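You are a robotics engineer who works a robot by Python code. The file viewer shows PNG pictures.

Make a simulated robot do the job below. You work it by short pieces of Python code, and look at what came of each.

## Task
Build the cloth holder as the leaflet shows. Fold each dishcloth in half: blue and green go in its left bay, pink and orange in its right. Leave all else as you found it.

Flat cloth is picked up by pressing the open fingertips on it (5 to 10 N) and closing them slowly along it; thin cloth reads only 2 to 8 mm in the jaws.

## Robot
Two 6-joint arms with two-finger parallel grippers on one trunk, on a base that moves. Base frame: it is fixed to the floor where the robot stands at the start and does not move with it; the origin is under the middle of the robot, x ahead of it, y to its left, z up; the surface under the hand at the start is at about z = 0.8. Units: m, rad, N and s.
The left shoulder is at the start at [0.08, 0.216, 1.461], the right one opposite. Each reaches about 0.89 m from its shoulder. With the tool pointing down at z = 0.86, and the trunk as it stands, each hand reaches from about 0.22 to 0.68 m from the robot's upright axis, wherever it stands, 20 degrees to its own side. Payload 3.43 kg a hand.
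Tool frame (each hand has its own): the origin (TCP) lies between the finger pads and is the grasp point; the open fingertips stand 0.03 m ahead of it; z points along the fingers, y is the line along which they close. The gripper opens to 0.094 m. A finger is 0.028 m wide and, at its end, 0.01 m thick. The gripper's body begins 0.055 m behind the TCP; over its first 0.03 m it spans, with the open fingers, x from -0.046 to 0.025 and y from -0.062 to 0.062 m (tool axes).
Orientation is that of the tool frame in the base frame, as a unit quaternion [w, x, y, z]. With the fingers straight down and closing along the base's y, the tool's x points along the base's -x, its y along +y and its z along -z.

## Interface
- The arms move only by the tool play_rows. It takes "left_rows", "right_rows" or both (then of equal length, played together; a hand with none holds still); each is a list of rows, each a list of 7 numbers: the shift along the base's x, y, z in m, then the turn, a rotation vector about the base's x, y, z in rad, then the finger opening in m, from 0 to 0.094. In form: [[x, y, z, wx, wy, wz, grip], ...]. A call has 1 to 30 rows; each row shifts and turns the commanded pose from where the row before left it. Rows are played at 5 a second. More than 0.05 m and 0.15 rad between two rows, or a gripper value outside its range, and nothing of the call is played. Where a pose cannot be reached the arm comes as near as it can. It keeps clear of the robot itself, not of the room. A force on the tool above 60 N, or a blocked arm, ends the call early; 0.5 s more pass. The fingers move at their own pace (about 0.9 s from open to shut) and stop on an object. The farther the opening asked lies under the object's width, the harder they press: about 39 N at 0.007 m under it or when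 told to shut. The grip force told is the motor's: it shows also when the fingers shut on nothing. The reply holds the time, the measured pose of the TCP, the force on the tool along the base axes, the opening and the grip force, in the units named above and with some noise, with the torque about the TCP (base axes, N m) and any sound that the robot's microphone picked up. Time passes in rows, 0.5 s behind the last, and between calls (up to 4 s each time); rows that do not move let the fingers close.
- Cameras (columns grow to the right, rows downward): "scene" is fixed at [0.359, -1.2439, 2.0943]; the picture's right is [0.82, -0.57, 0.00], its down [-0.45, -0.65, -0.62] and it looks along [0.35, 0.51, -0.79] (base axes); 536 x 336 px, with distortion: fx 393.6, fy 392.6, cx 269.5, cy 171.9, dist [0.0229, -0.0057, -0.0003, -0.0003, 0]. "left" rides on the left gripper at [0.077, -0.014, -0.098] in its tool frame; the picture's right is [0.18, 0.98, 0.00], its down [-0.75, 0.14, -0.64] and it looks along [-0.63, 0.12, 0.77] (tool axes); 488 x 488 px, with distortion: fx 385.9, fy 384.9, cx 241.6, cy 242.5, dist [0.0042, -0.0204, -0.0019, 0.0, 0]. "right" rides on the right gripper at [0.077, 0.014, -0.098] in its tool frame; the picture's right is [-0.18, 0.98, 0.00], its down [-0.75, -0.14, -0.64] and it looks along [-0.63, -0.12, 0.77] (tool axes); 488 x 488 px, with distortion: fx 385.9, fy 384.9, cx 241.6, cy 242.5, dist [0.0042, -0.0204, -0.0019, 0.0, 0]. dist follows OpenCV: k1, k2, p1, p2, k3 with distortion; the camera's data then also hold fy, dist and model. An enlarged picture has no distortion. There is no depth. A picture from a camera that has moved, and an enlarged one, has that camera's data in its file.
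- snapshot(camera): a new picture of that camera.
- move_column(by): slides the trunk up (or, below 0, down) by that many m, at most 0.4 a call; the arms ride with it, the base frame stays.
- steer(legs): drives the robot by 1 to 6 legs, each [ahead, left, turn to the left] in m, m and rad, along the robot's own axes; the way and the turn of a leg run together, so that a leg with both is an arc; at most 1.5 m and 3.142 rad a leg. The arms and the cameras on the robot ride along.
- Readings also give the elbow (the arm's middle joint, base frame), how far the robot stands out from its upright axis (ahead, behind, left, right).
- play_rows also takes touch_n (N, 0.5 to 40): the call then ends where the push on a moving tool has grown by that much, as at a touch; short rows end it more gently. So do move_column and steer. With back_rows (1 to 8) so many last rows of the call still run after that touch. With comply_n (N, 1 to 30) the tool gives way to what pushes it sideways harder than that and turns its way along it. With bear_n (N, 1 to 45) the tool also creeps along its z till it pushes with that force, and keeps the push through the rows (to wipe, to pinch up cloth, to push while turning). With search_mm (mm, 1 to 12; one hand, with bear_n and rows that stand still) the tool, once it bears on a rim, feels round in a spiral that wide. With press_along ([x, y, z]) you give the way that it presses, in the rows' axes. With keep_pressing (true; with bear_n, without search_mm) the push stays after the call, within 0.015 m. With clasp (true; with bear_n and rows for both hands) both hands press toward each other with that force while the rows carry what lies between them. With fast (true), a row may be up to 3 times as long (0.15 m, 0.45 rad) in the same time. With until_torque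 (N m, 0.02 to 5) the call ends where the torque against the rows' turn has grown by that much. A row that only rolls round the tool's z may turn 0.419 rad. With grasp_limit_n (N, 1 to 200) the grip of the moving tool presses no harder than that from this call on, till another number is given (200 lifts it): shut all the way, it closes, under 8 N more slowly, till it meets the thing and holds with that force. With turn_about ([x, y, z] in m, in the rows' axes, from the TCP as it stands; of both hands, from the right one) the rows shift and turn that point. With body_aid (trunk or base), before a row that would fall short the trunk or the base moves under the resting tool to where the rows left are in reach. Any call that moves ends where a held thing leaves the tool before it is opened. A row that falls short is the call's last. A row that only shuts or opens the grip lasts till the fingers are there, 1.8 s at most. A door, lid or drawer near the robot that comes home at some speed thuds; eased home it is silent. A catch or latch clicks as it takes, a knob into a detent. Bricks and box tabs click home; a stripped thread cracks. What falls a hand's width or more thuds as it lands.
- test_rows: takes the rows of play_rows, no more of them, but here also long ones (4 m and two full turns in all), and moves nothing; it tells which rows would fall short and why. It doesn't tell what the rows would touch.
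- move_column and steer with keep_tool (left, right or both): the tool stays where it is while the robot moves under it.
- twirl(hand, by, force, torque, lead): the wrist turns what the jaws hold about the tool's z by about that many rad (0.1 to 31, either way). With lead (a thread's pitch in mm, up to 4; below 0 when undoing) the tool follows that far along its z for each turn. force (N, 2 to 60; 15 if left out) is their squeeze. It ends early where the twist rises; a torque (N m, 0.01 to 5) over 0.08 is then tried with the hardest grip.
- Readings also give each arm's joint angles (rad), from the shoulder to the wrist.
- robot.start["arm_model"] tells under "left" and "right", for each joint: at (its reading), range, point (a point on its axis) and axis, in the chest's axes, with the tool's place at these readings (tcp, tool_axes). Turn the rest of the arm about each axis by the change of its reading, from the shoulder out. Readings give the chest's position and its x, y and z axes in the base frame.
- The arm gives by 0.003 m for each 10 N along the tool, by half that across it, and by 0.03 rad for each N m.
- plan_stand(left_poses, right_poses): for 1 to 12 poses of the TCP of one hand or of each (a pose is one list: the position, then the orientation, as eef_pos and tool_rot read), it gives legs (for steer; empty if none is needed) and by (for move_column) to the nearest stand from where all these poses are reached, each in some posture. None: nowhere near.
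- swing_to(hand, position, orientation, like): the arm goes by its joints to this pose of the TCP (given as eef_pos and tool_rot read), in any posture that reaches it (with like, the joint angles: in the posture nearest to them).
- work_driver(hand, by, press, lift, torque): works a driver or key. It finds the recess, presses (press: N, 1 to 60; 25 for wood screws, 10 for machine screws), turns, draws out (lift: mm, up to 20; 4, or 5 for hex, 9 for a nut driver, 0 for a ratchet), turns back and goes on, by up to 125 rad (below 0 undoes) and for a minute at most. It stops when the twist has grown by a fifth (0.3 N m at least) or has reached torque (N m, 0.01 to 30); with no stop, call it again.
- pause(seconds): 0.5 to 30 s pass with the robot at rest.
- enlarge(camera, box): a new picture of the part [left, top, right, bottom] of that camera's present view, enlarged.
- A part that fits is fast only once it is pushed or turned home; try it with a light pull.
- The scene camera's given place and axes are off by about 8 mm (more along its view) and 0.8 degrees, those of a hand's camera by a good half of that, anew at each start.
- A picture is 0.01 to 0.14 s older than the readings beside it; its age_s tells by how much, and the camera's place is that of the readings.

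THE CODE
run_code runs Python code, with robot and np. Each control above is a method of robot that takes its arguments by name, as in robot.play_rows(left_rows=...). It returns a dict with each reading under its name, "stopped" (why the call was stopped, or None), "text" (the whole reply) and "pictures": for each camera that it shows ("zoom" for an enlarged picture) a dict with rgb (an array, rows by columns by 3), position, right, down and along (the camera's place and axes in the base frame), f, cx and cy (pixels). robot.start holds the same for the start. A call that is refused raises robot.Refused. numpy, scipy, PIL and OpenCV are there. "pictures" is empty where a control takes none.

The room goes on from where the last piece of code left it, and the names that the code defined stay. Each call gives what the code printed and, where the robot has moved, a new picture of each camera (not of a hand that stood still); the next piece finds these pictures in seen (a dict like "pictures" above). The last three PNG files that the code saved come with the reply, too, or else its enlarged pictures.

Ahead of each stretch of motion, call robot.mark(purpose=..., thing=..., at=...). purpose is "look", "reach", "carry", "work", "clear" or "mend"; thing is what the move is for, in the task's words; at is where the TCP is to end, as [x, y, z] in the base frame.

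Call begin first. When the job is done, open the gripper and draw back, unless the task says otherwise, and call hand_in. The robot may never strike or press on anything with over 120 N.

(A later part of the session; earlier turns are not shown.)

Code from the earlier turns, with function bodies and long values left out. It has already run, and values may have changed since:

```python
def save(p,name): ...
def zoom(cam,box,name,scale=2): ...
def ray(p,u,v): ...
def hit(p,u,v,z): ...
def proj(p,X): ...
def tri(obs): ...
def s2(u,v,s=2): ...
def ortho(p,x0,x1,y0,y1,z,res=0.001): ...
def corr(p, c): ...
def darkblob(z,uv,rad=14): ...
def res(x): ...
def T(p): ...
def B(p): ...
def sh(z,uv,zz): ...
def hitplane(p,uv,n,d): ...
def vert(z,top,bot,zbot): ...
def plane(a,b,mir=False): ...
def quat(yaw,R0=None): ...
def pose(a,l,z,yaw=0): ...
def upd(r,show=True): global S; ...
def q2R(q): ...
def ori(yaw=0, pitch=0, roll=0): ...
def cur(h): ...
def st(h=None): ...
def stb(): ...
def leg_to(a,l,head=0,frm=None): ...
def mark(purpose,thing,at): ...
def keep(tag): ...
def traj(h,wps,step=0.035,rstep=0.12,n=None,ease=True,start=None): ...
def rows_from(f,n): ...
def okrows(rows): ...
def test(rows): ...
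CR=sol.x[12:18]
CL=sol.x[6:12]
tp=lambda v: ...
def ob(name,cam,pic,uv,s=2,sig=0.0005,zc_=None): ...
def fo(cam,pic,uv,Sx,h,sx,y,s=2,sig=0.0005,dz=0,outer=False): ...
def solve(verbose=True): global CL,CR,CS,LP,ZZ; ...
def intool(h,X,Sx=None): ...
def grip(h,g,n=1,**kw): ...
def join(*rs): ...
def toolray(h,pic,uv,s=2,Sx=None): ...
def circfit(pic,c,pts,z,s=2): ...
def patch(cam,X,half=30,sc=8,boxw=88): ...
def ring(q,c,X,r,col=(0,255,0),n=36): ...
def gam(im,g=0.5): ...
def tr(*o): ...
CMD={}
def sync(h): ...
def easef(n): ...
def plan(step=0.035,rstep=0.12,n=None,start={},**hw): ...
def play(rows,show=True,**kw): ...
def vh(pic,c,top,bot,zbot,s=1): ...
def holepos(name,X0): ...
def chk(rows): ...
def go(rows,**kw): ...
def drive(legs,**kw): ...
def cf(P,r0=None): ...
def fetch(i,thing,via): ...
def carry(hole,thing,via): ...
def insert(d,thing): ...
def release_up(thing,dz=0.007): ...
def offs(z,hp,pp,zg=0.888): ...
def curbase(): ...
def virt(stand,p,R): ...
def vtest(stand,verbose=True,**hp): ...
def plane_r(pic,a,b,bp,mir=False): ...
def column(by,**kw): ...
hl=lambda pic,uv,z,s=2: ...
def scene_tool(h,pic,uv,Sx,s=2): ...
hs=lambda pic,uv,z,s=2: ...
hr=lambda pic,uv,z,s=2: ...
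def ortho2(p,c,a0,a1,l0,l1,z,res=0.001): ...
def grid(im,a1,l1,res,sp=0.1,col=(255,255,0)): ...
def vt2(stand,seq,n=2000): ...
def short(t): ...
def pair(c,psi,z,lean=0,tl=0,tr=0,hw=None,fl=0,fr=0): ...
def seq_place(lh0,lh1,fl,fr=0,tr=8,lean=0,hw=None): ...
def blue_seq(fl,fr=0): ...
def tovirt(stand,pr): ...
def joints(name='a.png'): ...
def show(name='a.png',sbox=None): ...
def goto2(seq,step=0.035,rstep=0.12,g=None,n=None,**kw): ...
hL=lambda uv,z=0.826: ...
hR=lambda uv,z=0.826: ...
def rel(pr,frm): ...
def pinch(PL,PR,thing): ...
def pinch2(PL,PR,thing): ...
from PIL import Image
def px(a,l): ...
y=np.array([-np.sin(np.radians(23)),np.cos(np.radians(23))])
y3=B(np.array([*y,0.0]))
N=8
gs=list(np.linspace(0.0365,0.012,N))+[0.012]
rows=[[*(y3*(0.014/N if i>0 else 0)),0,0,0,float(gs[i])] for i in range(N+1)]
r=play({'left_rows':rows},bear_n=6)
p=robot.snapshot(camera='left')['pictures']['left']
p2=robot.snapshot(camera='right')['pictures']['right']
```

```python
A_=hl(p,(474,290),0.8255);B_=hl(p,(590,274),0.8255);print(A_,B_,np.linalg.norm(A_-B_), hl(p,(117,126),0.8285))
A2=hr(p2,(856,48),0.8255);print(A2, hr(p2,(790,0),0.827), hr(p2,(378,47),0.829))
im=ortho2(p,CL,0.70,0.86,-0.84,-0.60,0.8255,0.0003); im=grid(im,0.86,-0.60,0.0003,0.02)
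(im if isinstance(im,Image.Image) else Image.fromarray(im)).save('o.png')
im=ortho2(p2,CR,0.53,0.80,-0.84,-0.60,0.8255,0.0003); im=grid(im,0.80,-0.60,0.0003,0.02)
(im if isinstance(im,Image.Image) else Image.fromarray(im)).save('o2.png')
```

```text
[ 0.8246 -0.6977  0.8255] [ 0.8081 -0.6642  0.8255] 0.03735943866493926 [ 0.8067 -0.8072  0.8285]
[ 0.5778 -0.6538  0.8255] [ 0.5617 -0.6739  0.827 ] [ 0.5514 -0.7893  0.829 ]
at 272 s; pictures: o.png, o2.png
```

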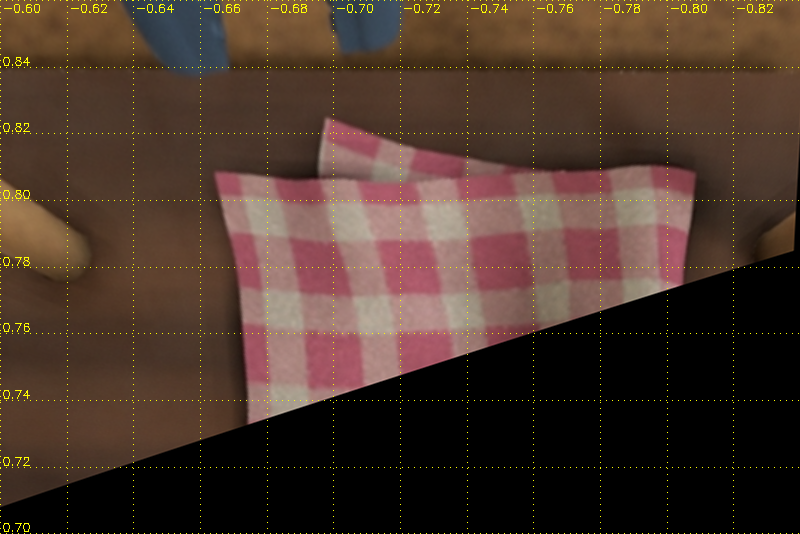

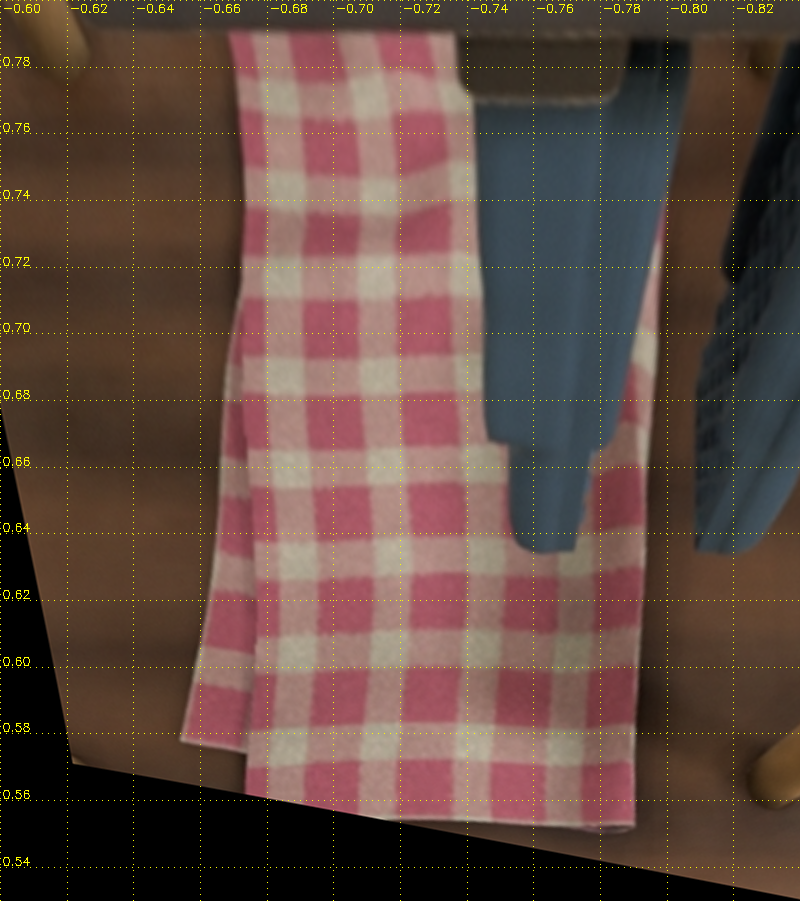

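```python
pos=np.array([0.077,0.014,-0.098]); rt=np.array([-0.18,0.98,0]); dn=np.array([-0.75,-0.14,-0.64]); al=np.array([-0.63,-0.12,0.77])
for uv in [(865,550),(948,715)]:
    d=al+rt*(uv[0]/2-241.6)/385.9+dn*(uv[1]/2-242.5)/384.9
    for name,t in [('z=-.055',(-0.055-pos[2])/d[2]),('x=.025',(0.025-pos[0])/d[0])]:
        print(uv,name,pos+t*d)
```

```text
(865, 550) z=-.055 [ 0.03    0.0352 -0.055 ]
(865, 550) x=.025 [ 0.025   0.0375 -0.0504]
(948, 715) z=-.055 [ 0.0055  0.0458 -0.055 ]
(948, 715) x=.025 [ 0.025   0.0371 -0.0667]
at 272 s; pictures: none, as the robot has not moved
```

```python
mark('mend','pink dishcloth',[0.807,-0.677,0.857])
go(plan(step=0.035,left=[([0.811,-0.691,0.90],ori(24),0.037),([0.8122,-0.690,0.863],ori(24),0.037)]))
r=play({'left_rows':[[0,0,0,0,0,0,0.037]]*3},bear_n=5); st('left')
```

```text
left pos [ 0.8119 -0.689   0.8575] yaw,roll,pitch [24.  -0.1 -0.5] w 0.0367 gf 0.0 F [0.1 1.6 5.7] M [-0.05  0.05  0.01]
at 275 s; pictures: scene, left
```

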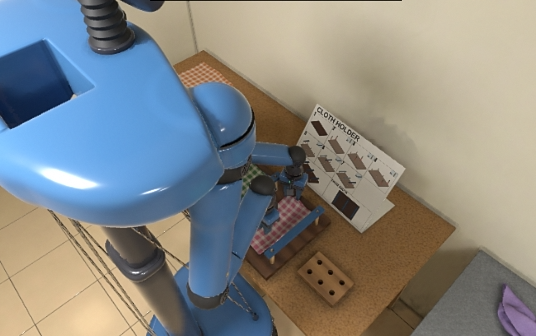

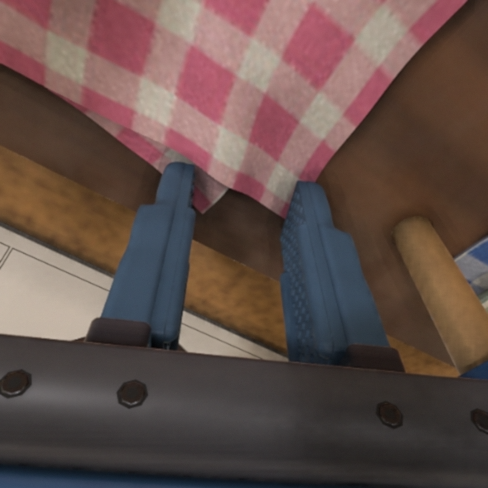

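```python
y=np.array([-np.sin(np.radians(24)),np.cos(np.radians(24))]); y3=B(np.array([*y,0.0]))
N=8
gs=list(np.linspace(0.033,0.010,N))+[0.010]
rows=[[*(y3*(0.011/N if i>0 else 0)),0,0,0,float(gs[i])] for i in range(N+1)]
r=play({'left_rows':rows},bear_n=6); st('left')
pm=robot.snapshot(camera='left')['pictures']['left']; Image.fromarray(pm['rgb']).save('m.png')
c0=cur('left')[0]
CMD['left']=(c0,ori(24))
mark('clear','pink dishcloth',[0.79,-0.70,0.972])
go(plan(step=0.025,left=[([c0[0],c0[1],0.885],ori(24),0.010),([0.785,-0.695,0.972],ori(24),0.018)])); st('left')
p=robot.snapshot(camera='left')['pictures']['left']
Image.fromarray(p['rgb']).resize((976,976),Image.LANCZOS).save('l.png')
p2=robot.snapshot(camera='right')['pictures']['right']
Image.fromarray(p2['rgb']).resize((976,976),Image.LANCZOS).save('r.png')
```

```text
left pos [ 0.8086 -0.6811  0.8569] yaw,roll,pitch [24.  0. -0.] w 0.0091 gf 0.5 F [-0.5 -1.1  7.1] M [-0.07  0.1   0.  ]
left pos [ 0.7836 -0.6919  0.9697] yaw,roll,pitch [24.  -0.  -0.1] w 0.0167 gf 0.0 F [-0.8 -0.1 -0.7] M [-0.01 -0.03  0.  ]
at 279 s; pictures: scene, left, m.png, l.png, r.png
```

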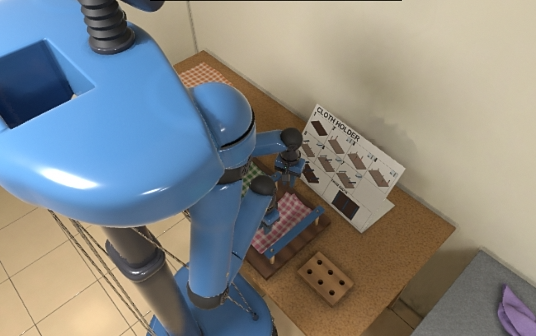

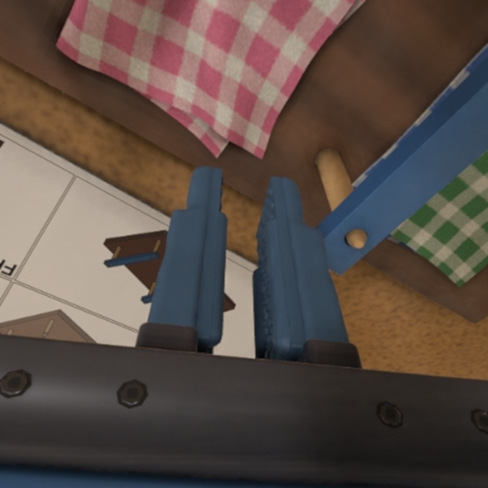

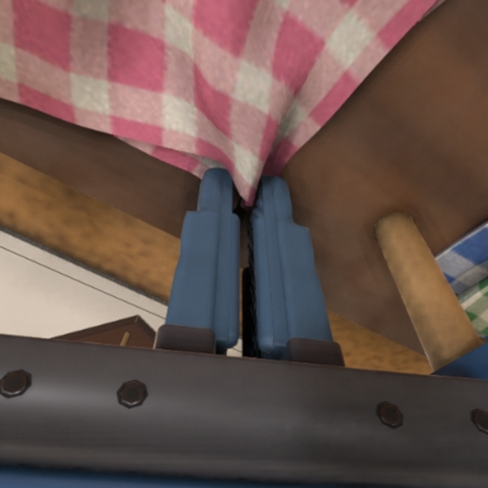

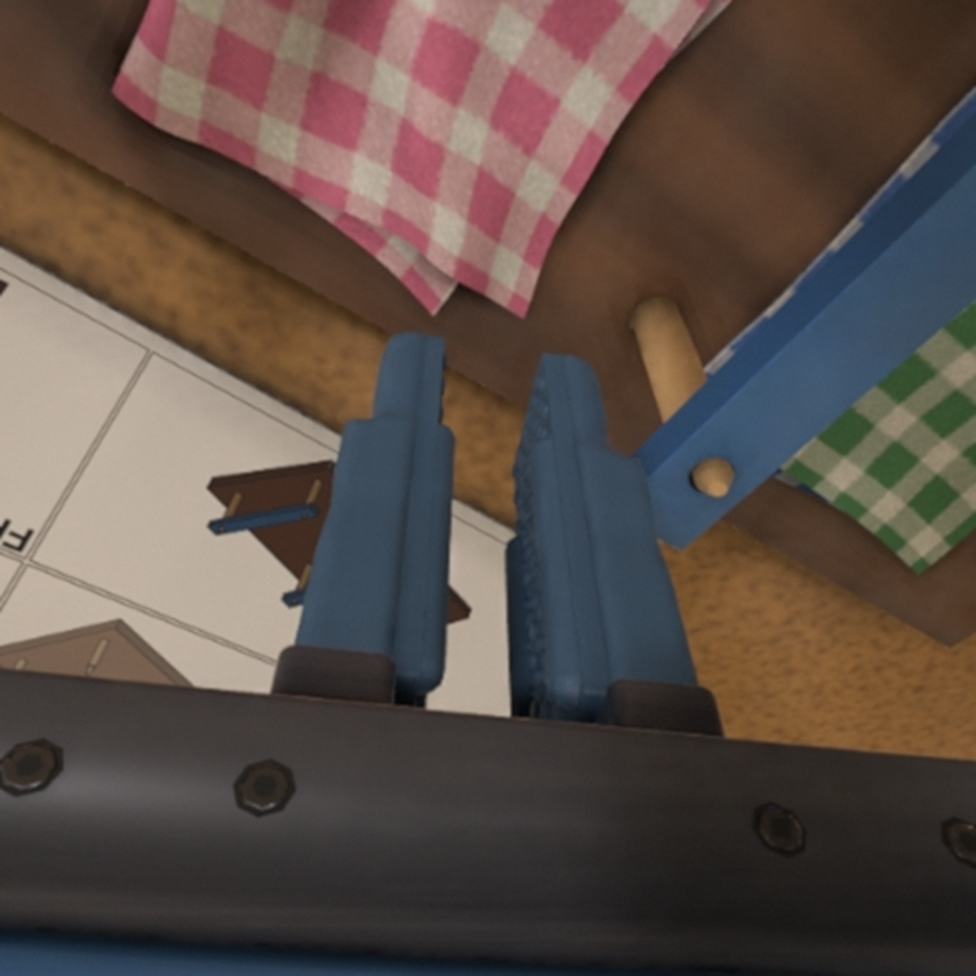

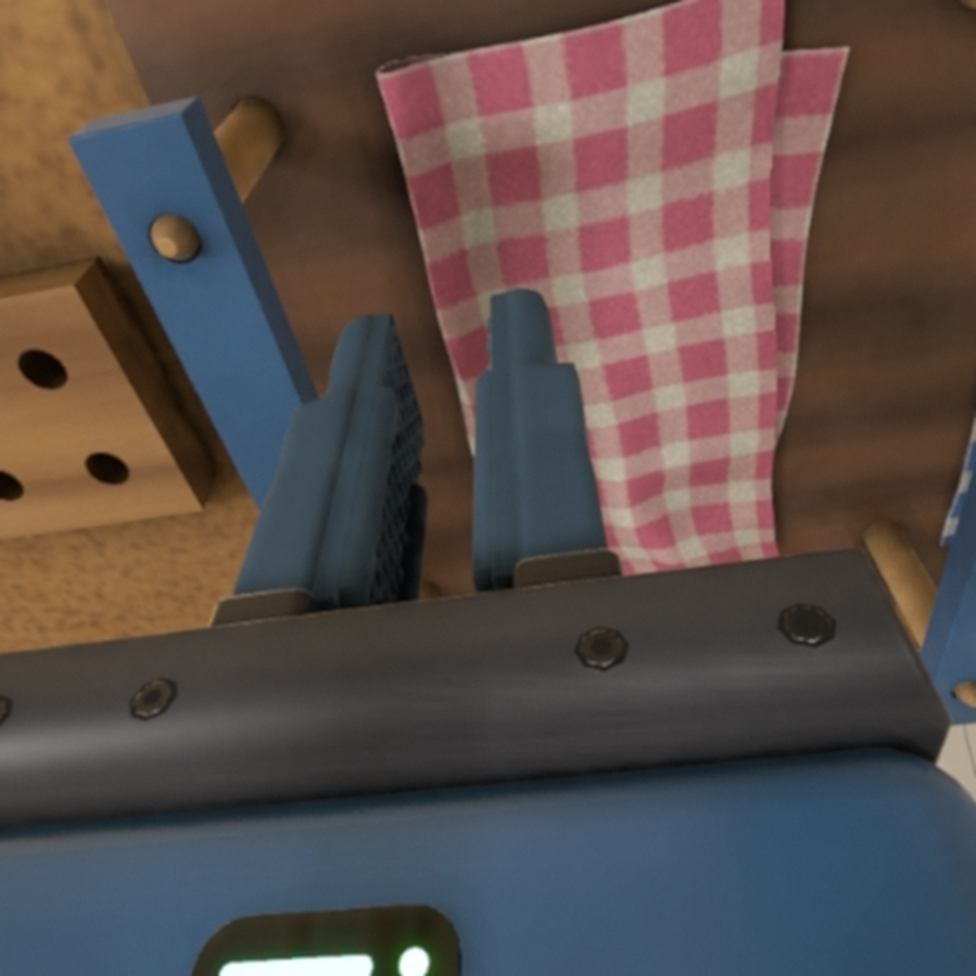

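```python
A_=hl(p,(435,315),0.8255);B_=hl(p,(524,318),0.8255);print(A_,B_,np.linalg.norm(A_-B_), hl(p,(112,92),0.8285))
print(hr(p2,(849,47),0.8255), hr(p2,(783,0),0.827), hr(p2,(377,73),0.829))
im=ortho2(p,CL,0.64,0.86,-0.84,-0.60,0.8275,0.0003); im=grid(im,0.86,-0.60,0.0003,0.02)
(im if isinstance(im,Image.Image) else Image.fromarray(im)).save('o.png')
im=ortho2(p2,CR,0.53,0.86,-0.84,-0.60,0.8275,0.0003); im=grid(im,0.86,-0.60,0.0003,0.02)
(im if isinstance(im,Image.Image) else Image.fromarray(im)).save('o2.png')
z=zoom('scene',[245,180,335,260],'z.png',2)
```

```text
[ 0.8244 -0.684   0.8255] [ 0.8086 -0.6581  0.8255] 0.03041723574708731 [ 0.8141 -0.7957  0.8285]
[ 0.5771 -0.6558  0.8255] [ 0.5612 -0.6758  0.827 ] [ 0.5577 -0.7914  0.829 ]
at 279 s; pictures: o.png, o2.png, z.png
```

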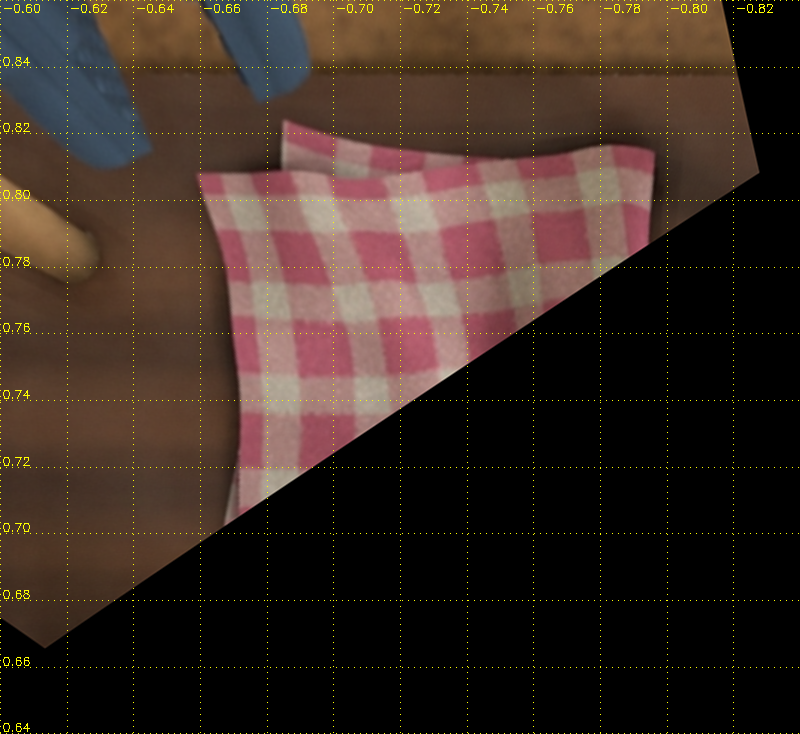

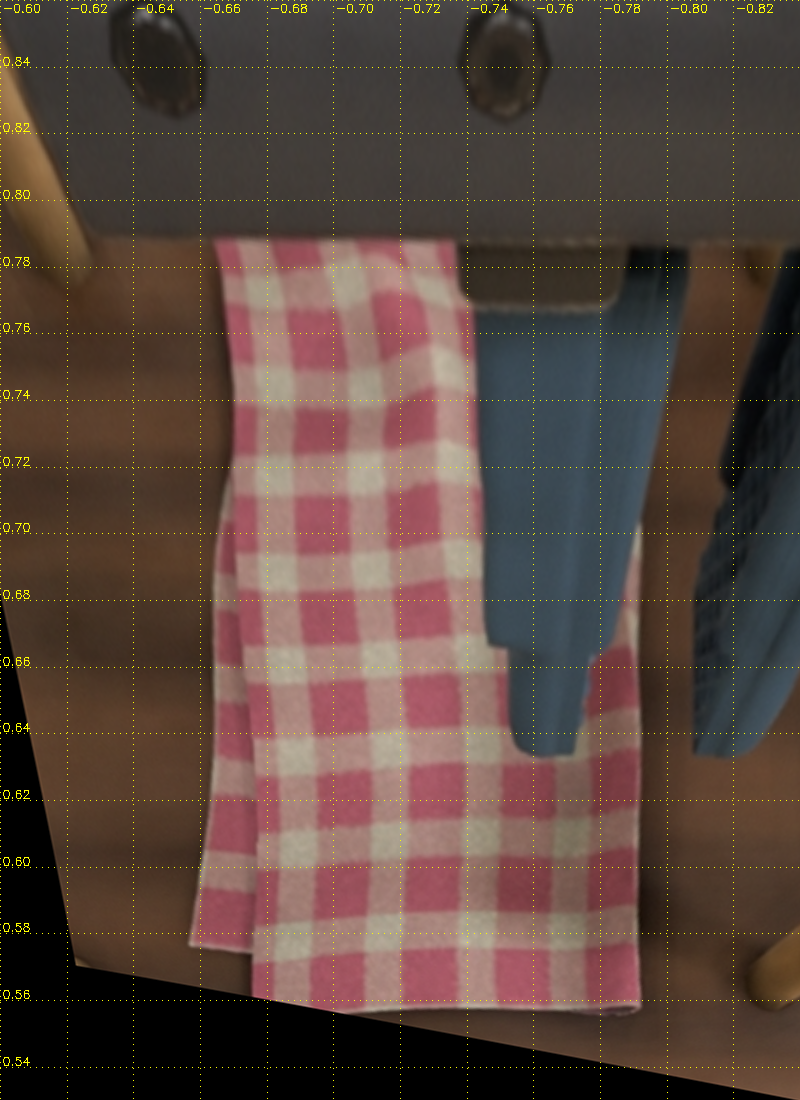

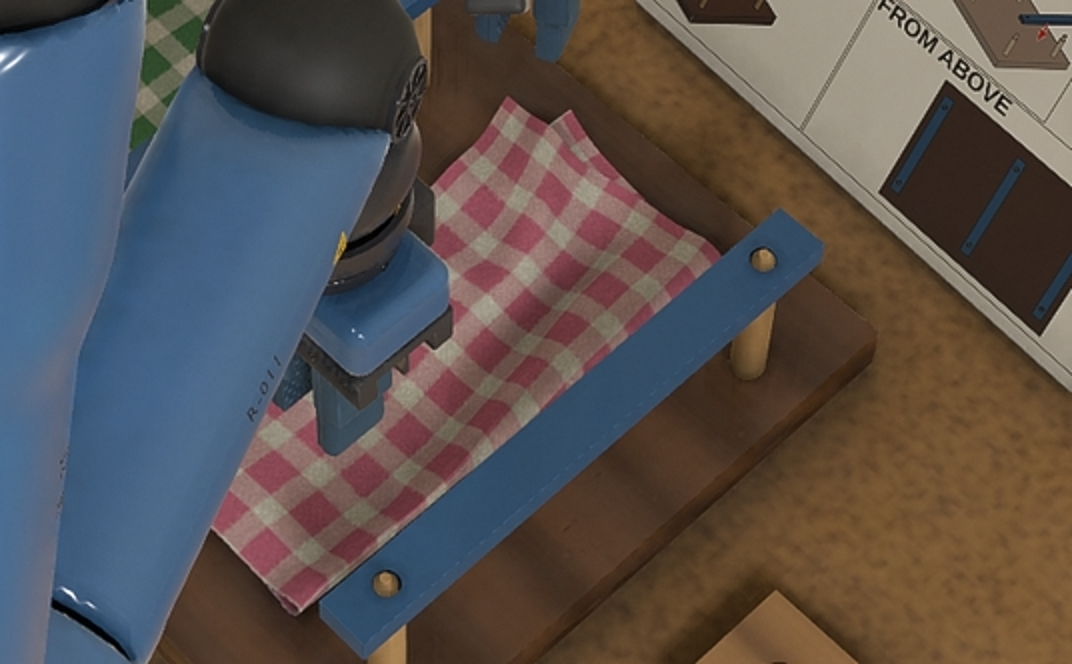

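```python
PL=np.array([0.971,0.230]);PR=np.array([0.9625,0.055]); c=(PL+PR)/2; th=np.degrees(np.arctan2(PL[0]-PR[0],PL[1]-PR[1])); print(c,th)
HW=0.0876
print(vt2((0.36,-0.035,0,1.505),[pair(c,-th,1.0)]))
print(vt2((0.36,-0.035,0,1.345),[pair(c,-th,0.85),pair(c,-th,0.828)]))
```

```text
[0.9667 0.1425] 2.780752467489761
every row is in reach
every row is in reach
at 279 s; pictures: scene
```

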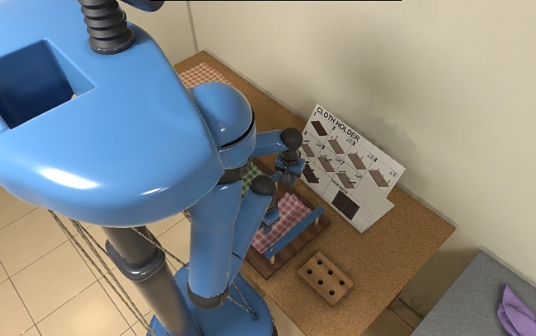

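```python
mark('reach','orange dishcloth',[*PR,0.84])
r=drive([leg_to(0.358,-0.037,0)]); st()
z=zoom('scene',[150,40,260,130],'z.png',2)
```

```text
base [ 0.3606 -0.0308] head -0.03 chest z 1.5046 t 282.6
left pos [ 0.794  -0.1     0.9687] yaw,roll,pitch [24.   0.3 -0. ] w 0.0167 gf 0.3 F [-0.2  0.4 -0.1] M [ 0.02 -0.01 -0.01]
right pos [ 0.5996 -0.1806  0.9718] yaw,roll,pitch [-0.3  0.2  0.1] w 0.0182 gf 0.1 F [ 0.2 -0.1 -0.3] M [0.04 0.03 0.02]
at 283 s; pictures: scene, right, left, z.png
```

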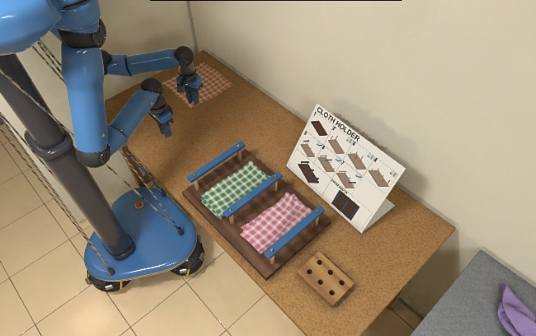

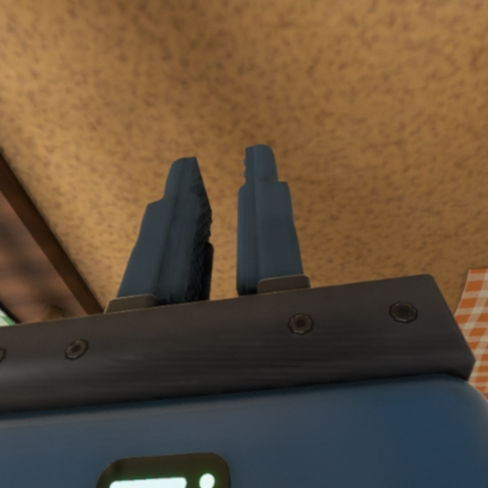

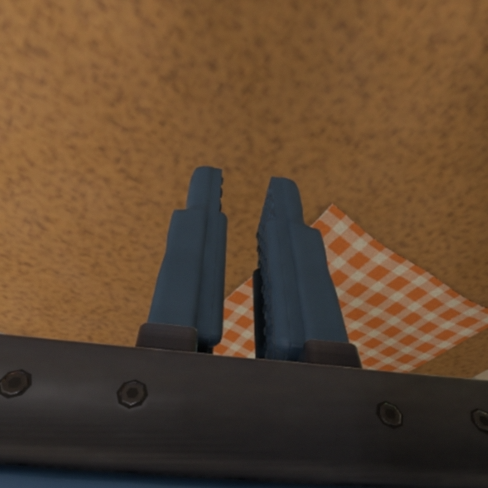

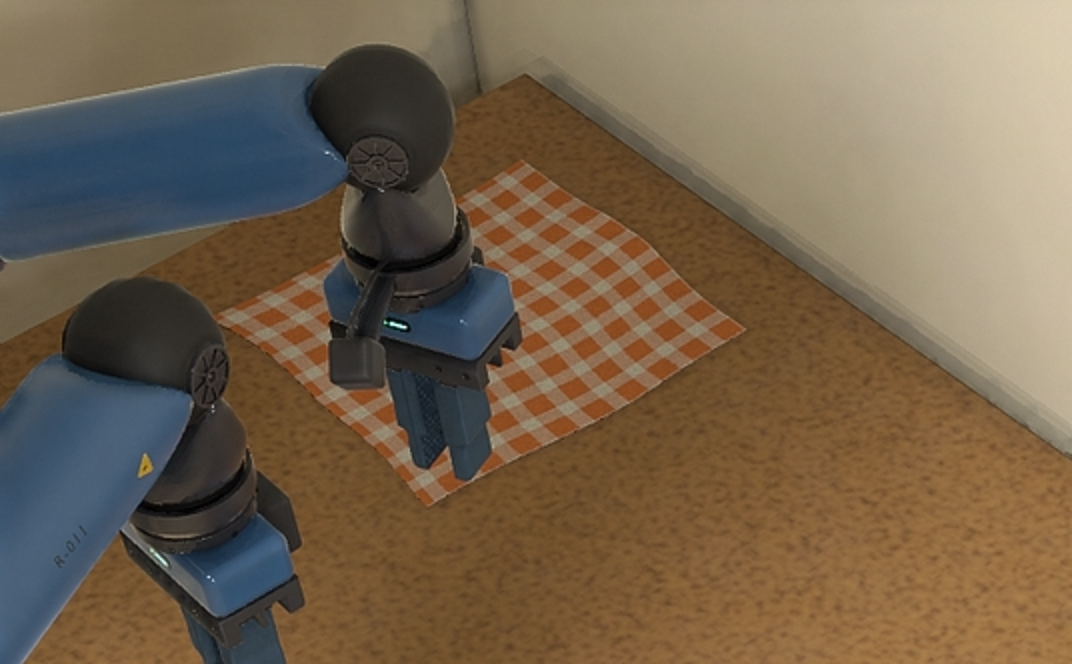

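```python
s=pair(c,-th,1.008)
rows=plan(step=0.042,rstep=0.13,left=[(*s['left'],0.05)],right=[(*s['right'],0.05)])
print(len(rows['left_rows']))
go(rows); st(); stb()
p=robot.snapshot(camera='left')['pictures']['left']
p2=robot.snapshot(camera='right')['pictures']['right']
im=ortho2(p,CL,0.80,1.13,-0.02,0.31,0.8005,0.0004); im=grid(im,1.13,0.31,0.0004,0.02)
(im if isinstance(im,Image.Image) else Image.fromarray(im)).save('o.png')
im=ortho2(p2,CR,0.80,1.13,-0.02,0.31,0.8005,0.0004); im=grid(im,1.13,0.31,0.0004,0.02)
(im if isinstance(im,Image.Image) else Image.fromarray(im)).save('o2.png')
```

```text
14
left pos [0.971  0.2304 1.0097] yaw,roll,pitch [87.1 -0.1  0.4] w 0.0502 gf 0.1 F [-0.1 -0.2  0. ] M [-0.01  0.02 -0.02]
right pos [0.9649 0.0567 1.0085] yaw,roll,pitch [87.3 -0.1 -0.1] w 0.0503 gf 0.1 F [ 0.1 -0.   0.4] M [ 0.03 -0.01  0.01]
base [ 0.3606 -0.0306] head -0.03 chest z 1.504 t 286.4
at 286 s; pictures: scene, right, left, o.png, o2.png
```

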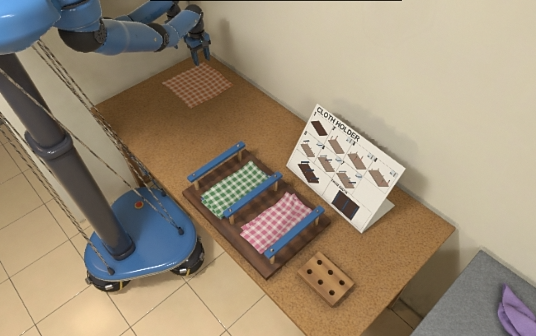

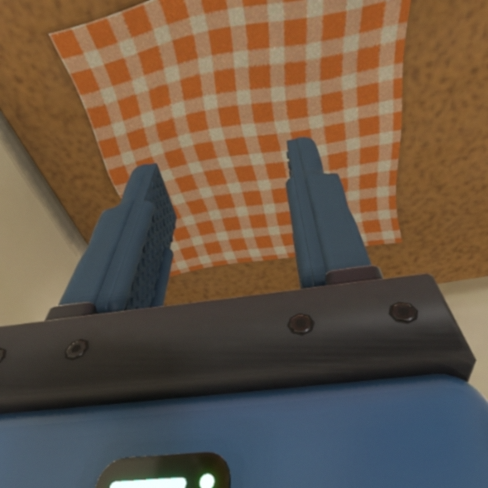

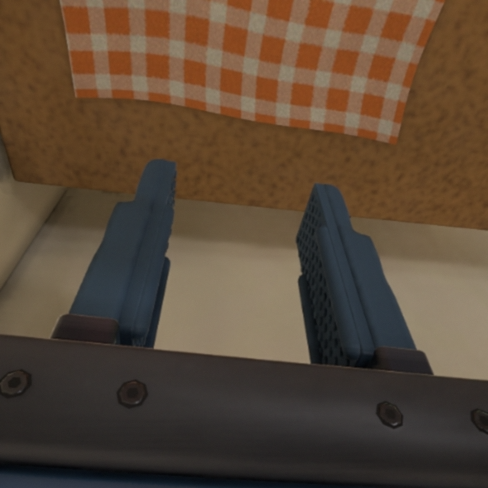

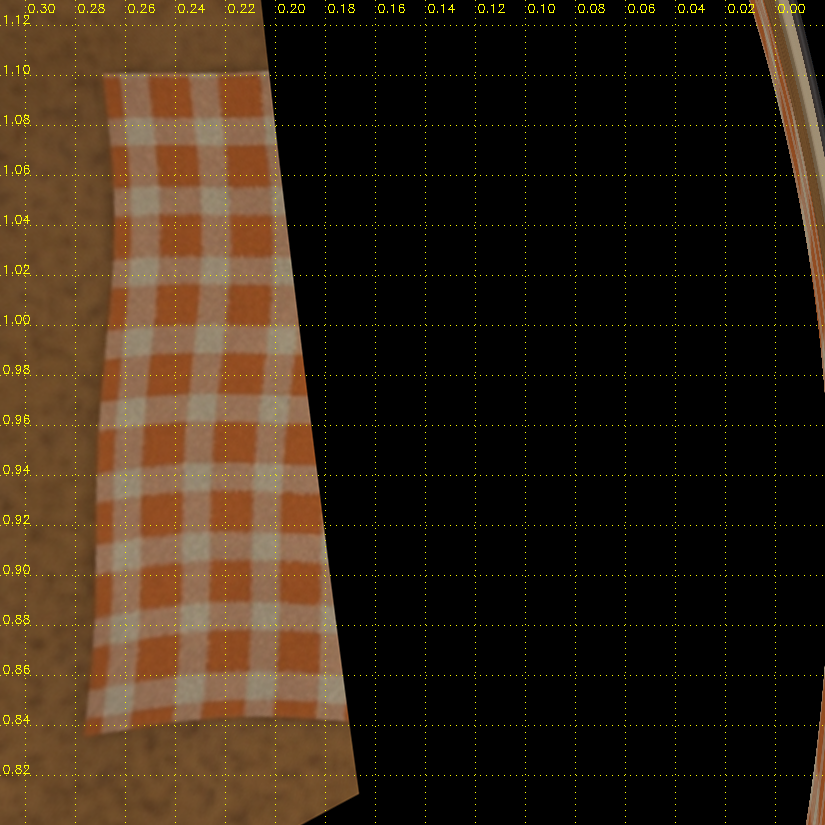

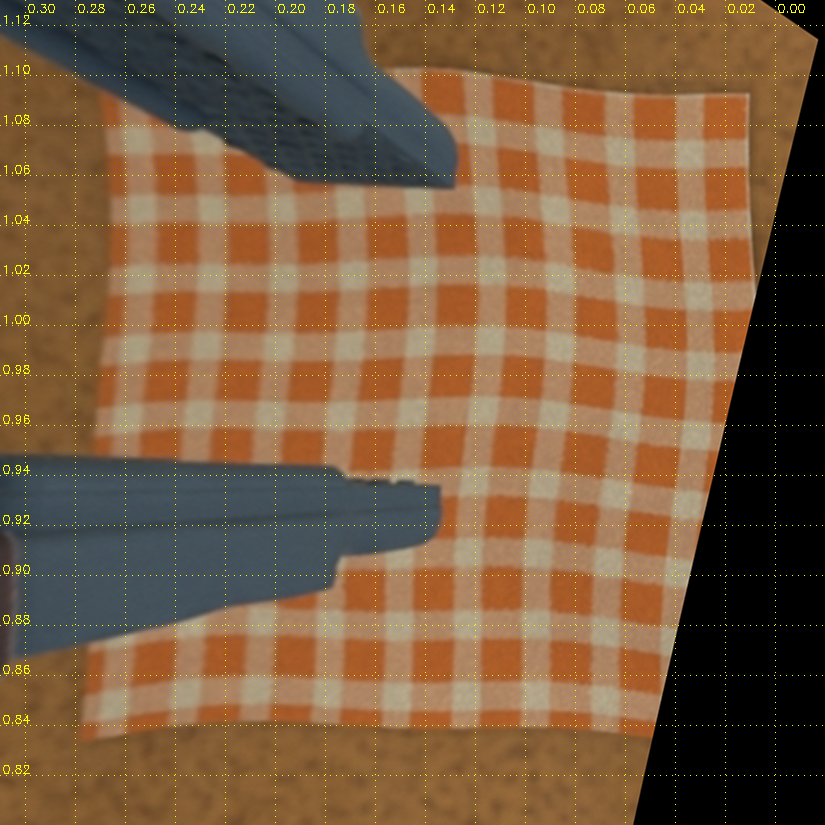

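```python
column(-0.16); st()
p=robot.snapshot(camera='left')['pictures']['left']
p2=robot.snapshot(camera='right')['pictures']['right']
im=ortho2(p,CL,0.88,1.06,0.15,0.31,0.8005,0.0002); im=grid(im,1.06,0.31,0.0002,0.01)
(im if isinstance(im,Image.Image) else Image.fromarray(im)).save('o.png')
im=ortho2(p2,CR,0.88,1.06,-0.02,0.14,0.8005,0.0002); im=grid(im,1.06,0.14,0.0002,0.01)
(im if isinstance(im,Image.Image) else Image.fromarray(im)).save('o2.png')
```

```text
base [ 0.3606 -0.0306] head -0.03 chest z 1.3457 t 288.9
left pos [0.9725 0.2311 0.8518] yaw,roll,pitch [87.1 -0.3  0.2] w 0.0502 gf 0.1 F [ 0.1 -0.7  0.2] M [-0.01  0.03 -0.03]
right pos [0.9632 0.0563 0.849 ] yaw,roll,pitch [87.3  0.  -0. ] w 0.0503 gf 0.0 F [0.  0.2 0.4] M [ 0.01 -0.02 -0.03]
at 289 s; pictures: scene, right, left, o.png, o2.png
```

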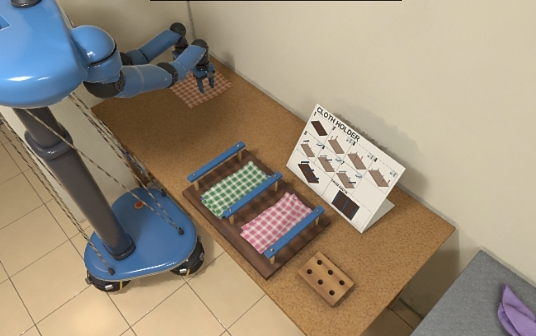

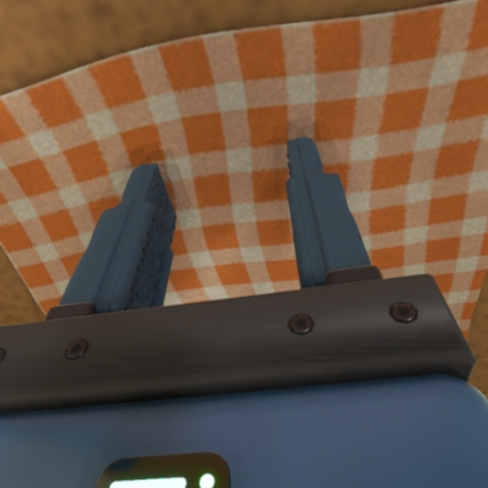

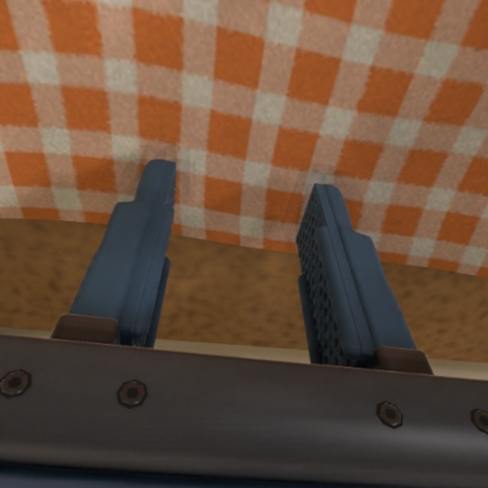

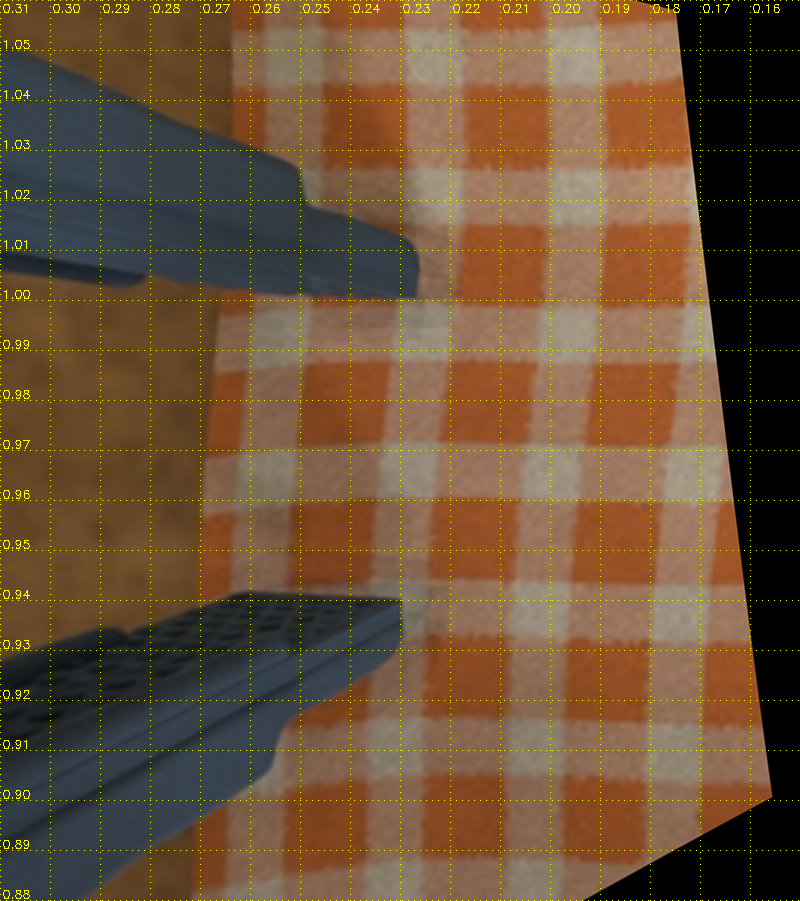

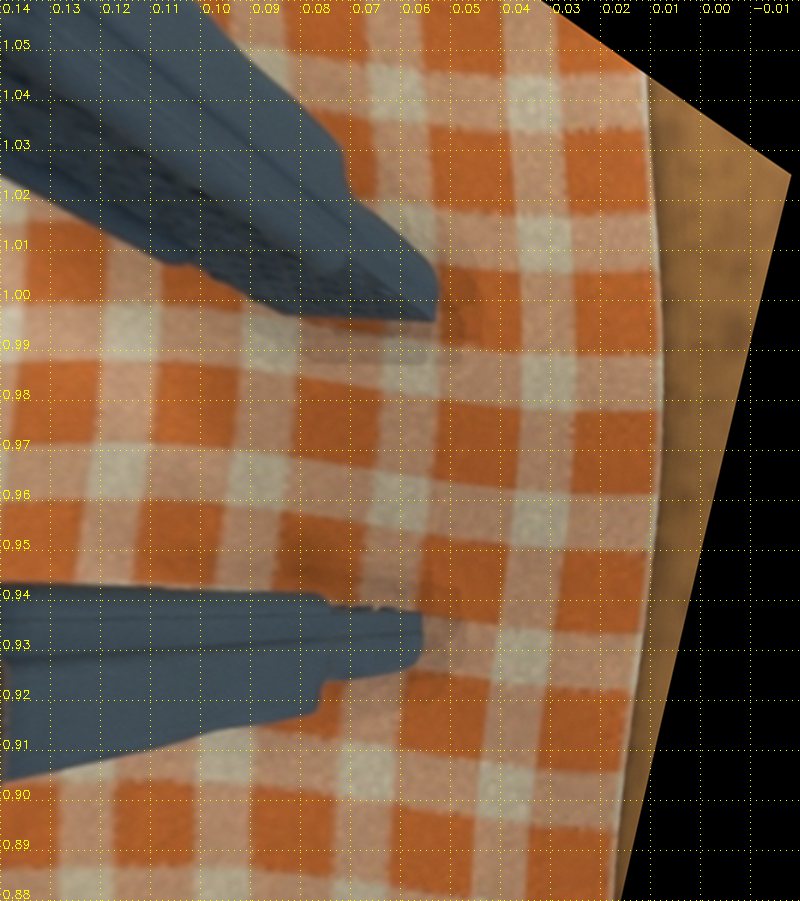

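```python
PL=np.array([0.9727,0.2305]);PR=np.array([0.9630,0.0555]); c=(PL+PR)/2
th=pinch2(PL,PR,'orange dishcloth'); print(th)
```

```text
left pos [0.9717 0.2305 0.8321] yaw,roll,pitch [86.5 -0.   0.2] w 0.05 gf 0.1 F [0.9 0.1 7.5] M [ 0.06  0.2  -0.02]
right pos [0.9649 0.0564 0.8309] yaw,roll,pitch [86.8 -0.1 -0.1] w 0.0503 gf 0.0 F [-2.8 -2.6  8.3] M [-0.04  0.08  0.01]
left pos [0.972  0.2299 0.832 ] yaw,roll,pitch [86.8 -0.   0.2] w 0.002 gf 39.6 F [-1.1  1.6  4.4] M [ 0.05  0.03 -0.03]
right pos [0.9633 0.0569 0.8304] yaw,roll,pitch [86.8 -0.3  0.1] w 0.0024 gf 38.7 F [-0.9 -2.4  7.8] M [-0.02  0.04  0.01]
3.1725768009786566
at 296 s; pictures: scene, right, left
```

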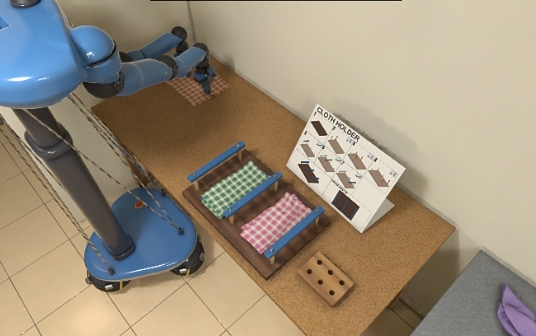

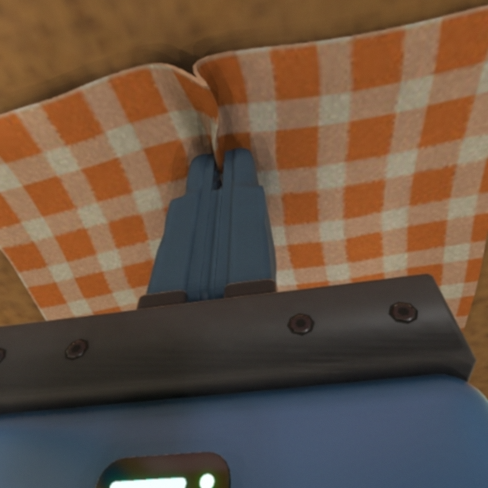

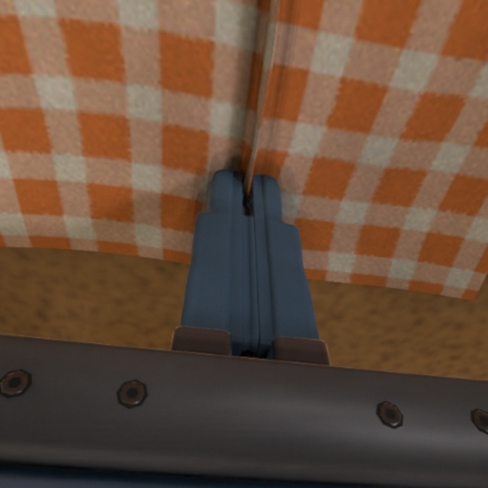

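```python
p=robot.snapshot(camera='left')['pictures']['left']
p2=robot.snapshot(camera='right')['pictures']['right']
im=ortho2(p,CL,0.85,1.10,0.14,0.31,0.8005,0.00025); im=grid(im,1.10,0.31,0.00025,0.01)
(im if isinstance(im,Image.Image) else Image.fromarray(im)).save('o.png')
im=ortho2(p2,CR,0.85,1.10,-0.02,0.18,0.8005,0.00025); im=grid(im,1.10,0.18,0.00025,0.01)
(im if isinstance(im,Image.Image) else Image.fromarray(im)).save('o2.png')
z=zoom('scene',[160,50,240,115],'z.png',2)
```

```text
at 296 s; pictures: o.png, o2.png, z.png
```

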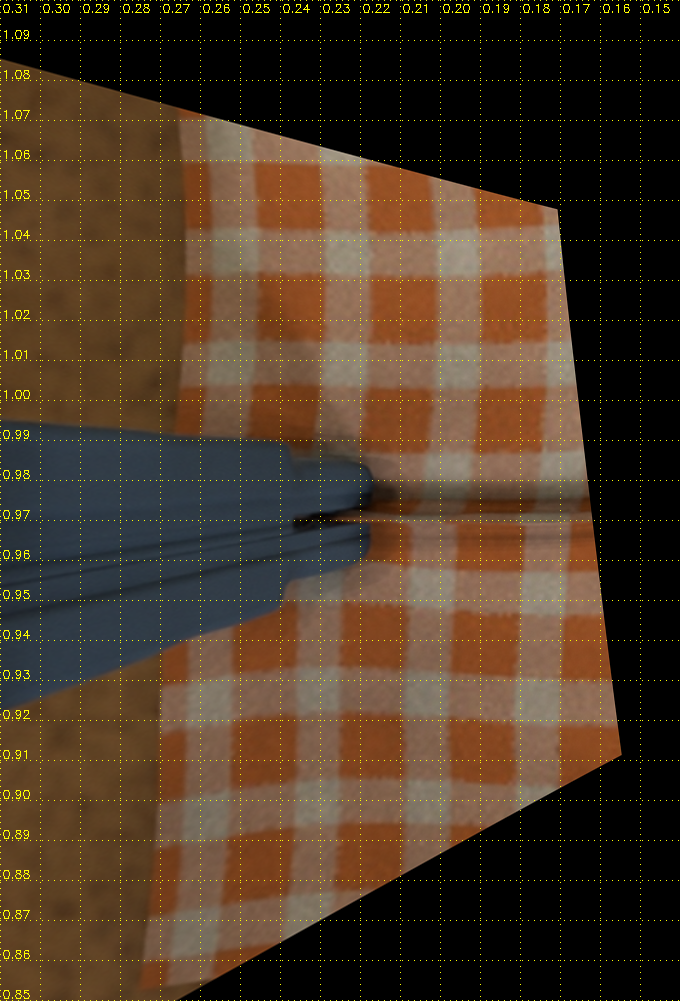

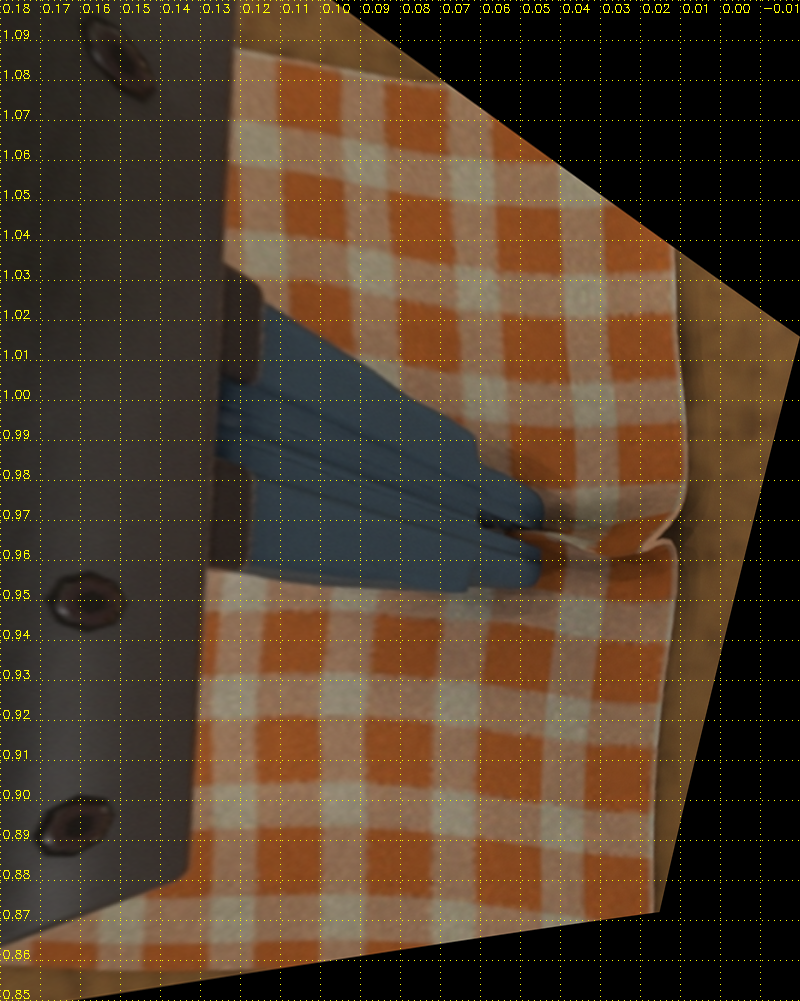

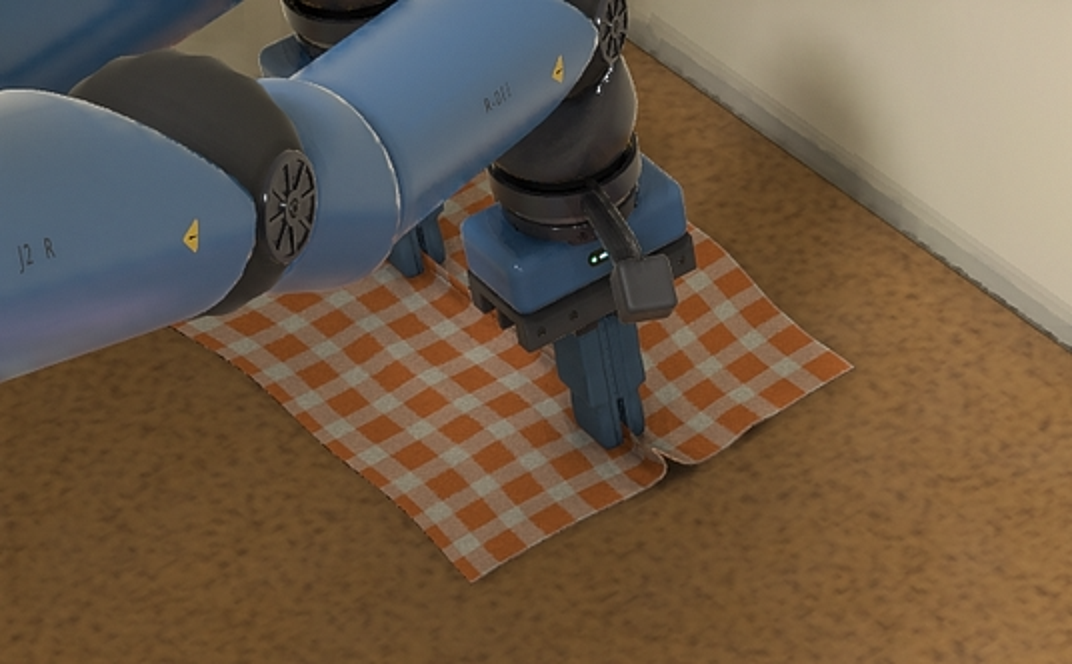

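```python
mark('carry','orange dishcloth',[0.589,-0.68,0.872])
column(0.16); st()
cl=(cur('left')[0]+cur('right')[0])/2; print(cl, np.linalg.norm((cur('left')[0]-cur('right')[0])[:2]))
HW=0.087
seq=[pair((0.935,0.13),-8,1.03),pair((0.87,0.07),-23,1.06,0,1,1),pair((0.80,0.005),-46,1.074,0,5,9),pair((0.74,-0.045),-70,1.078,0,8,12),pair((0.69,-0.066),-90,1.078,0,7,12)]
rows=plan(step=0.035,rstep=0.12,**{h:[(*s[h],0.0) for s in seq] for h in ('left','right')})
print(len(rows['left_rows']), robot.test_rows(**rows)['text'][:800])
# spacing along the path
pl,pr=CMD['left'][0].copy(),CMD['right'][0].copy()
ds=[]
for a_,b_ in zip(rows['left_rows'],rows['right_rows']):
    pl=pl+T(np.array(a_[:3])); pr=pr+T(np.array(b_[:3])); ds.append(np.linalg.norm(pl-pr))
print(np.round(ds,4))
```

```text
base [ 0.3605 -0.0306] head -0.03 chest z 1.5032 t 298.5
left pos [0.9723 0.2303 0.9868] yaw,roll,pitch [86.8 -0.2 -0. ] w 0.002 gf 38.7 F [ 0.3 -0.5  0.1] M [-0.01 -0.03  0.  ]
right pos [0.9644 0.0566 0.9861] yaw,roll,pitch [86.7 -0.2 -0. ] w 0.0024 gf 39.1 F [0.2 1.1 0.2] M [ 0.04 -0.01  0.01]
[0.9684 0.1435 0.9865] 0.17385237990893307
17 every row is in reach
[0.174  0.1731 0.17   0.163  0.1581 0.157  0.1574 0.1599 0.1622 0.1633 0.1657 0.1683 0.1702 0.1717 0.173  0.1737 0.174 ]
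at 299 s; pictures: scene, right, left
```

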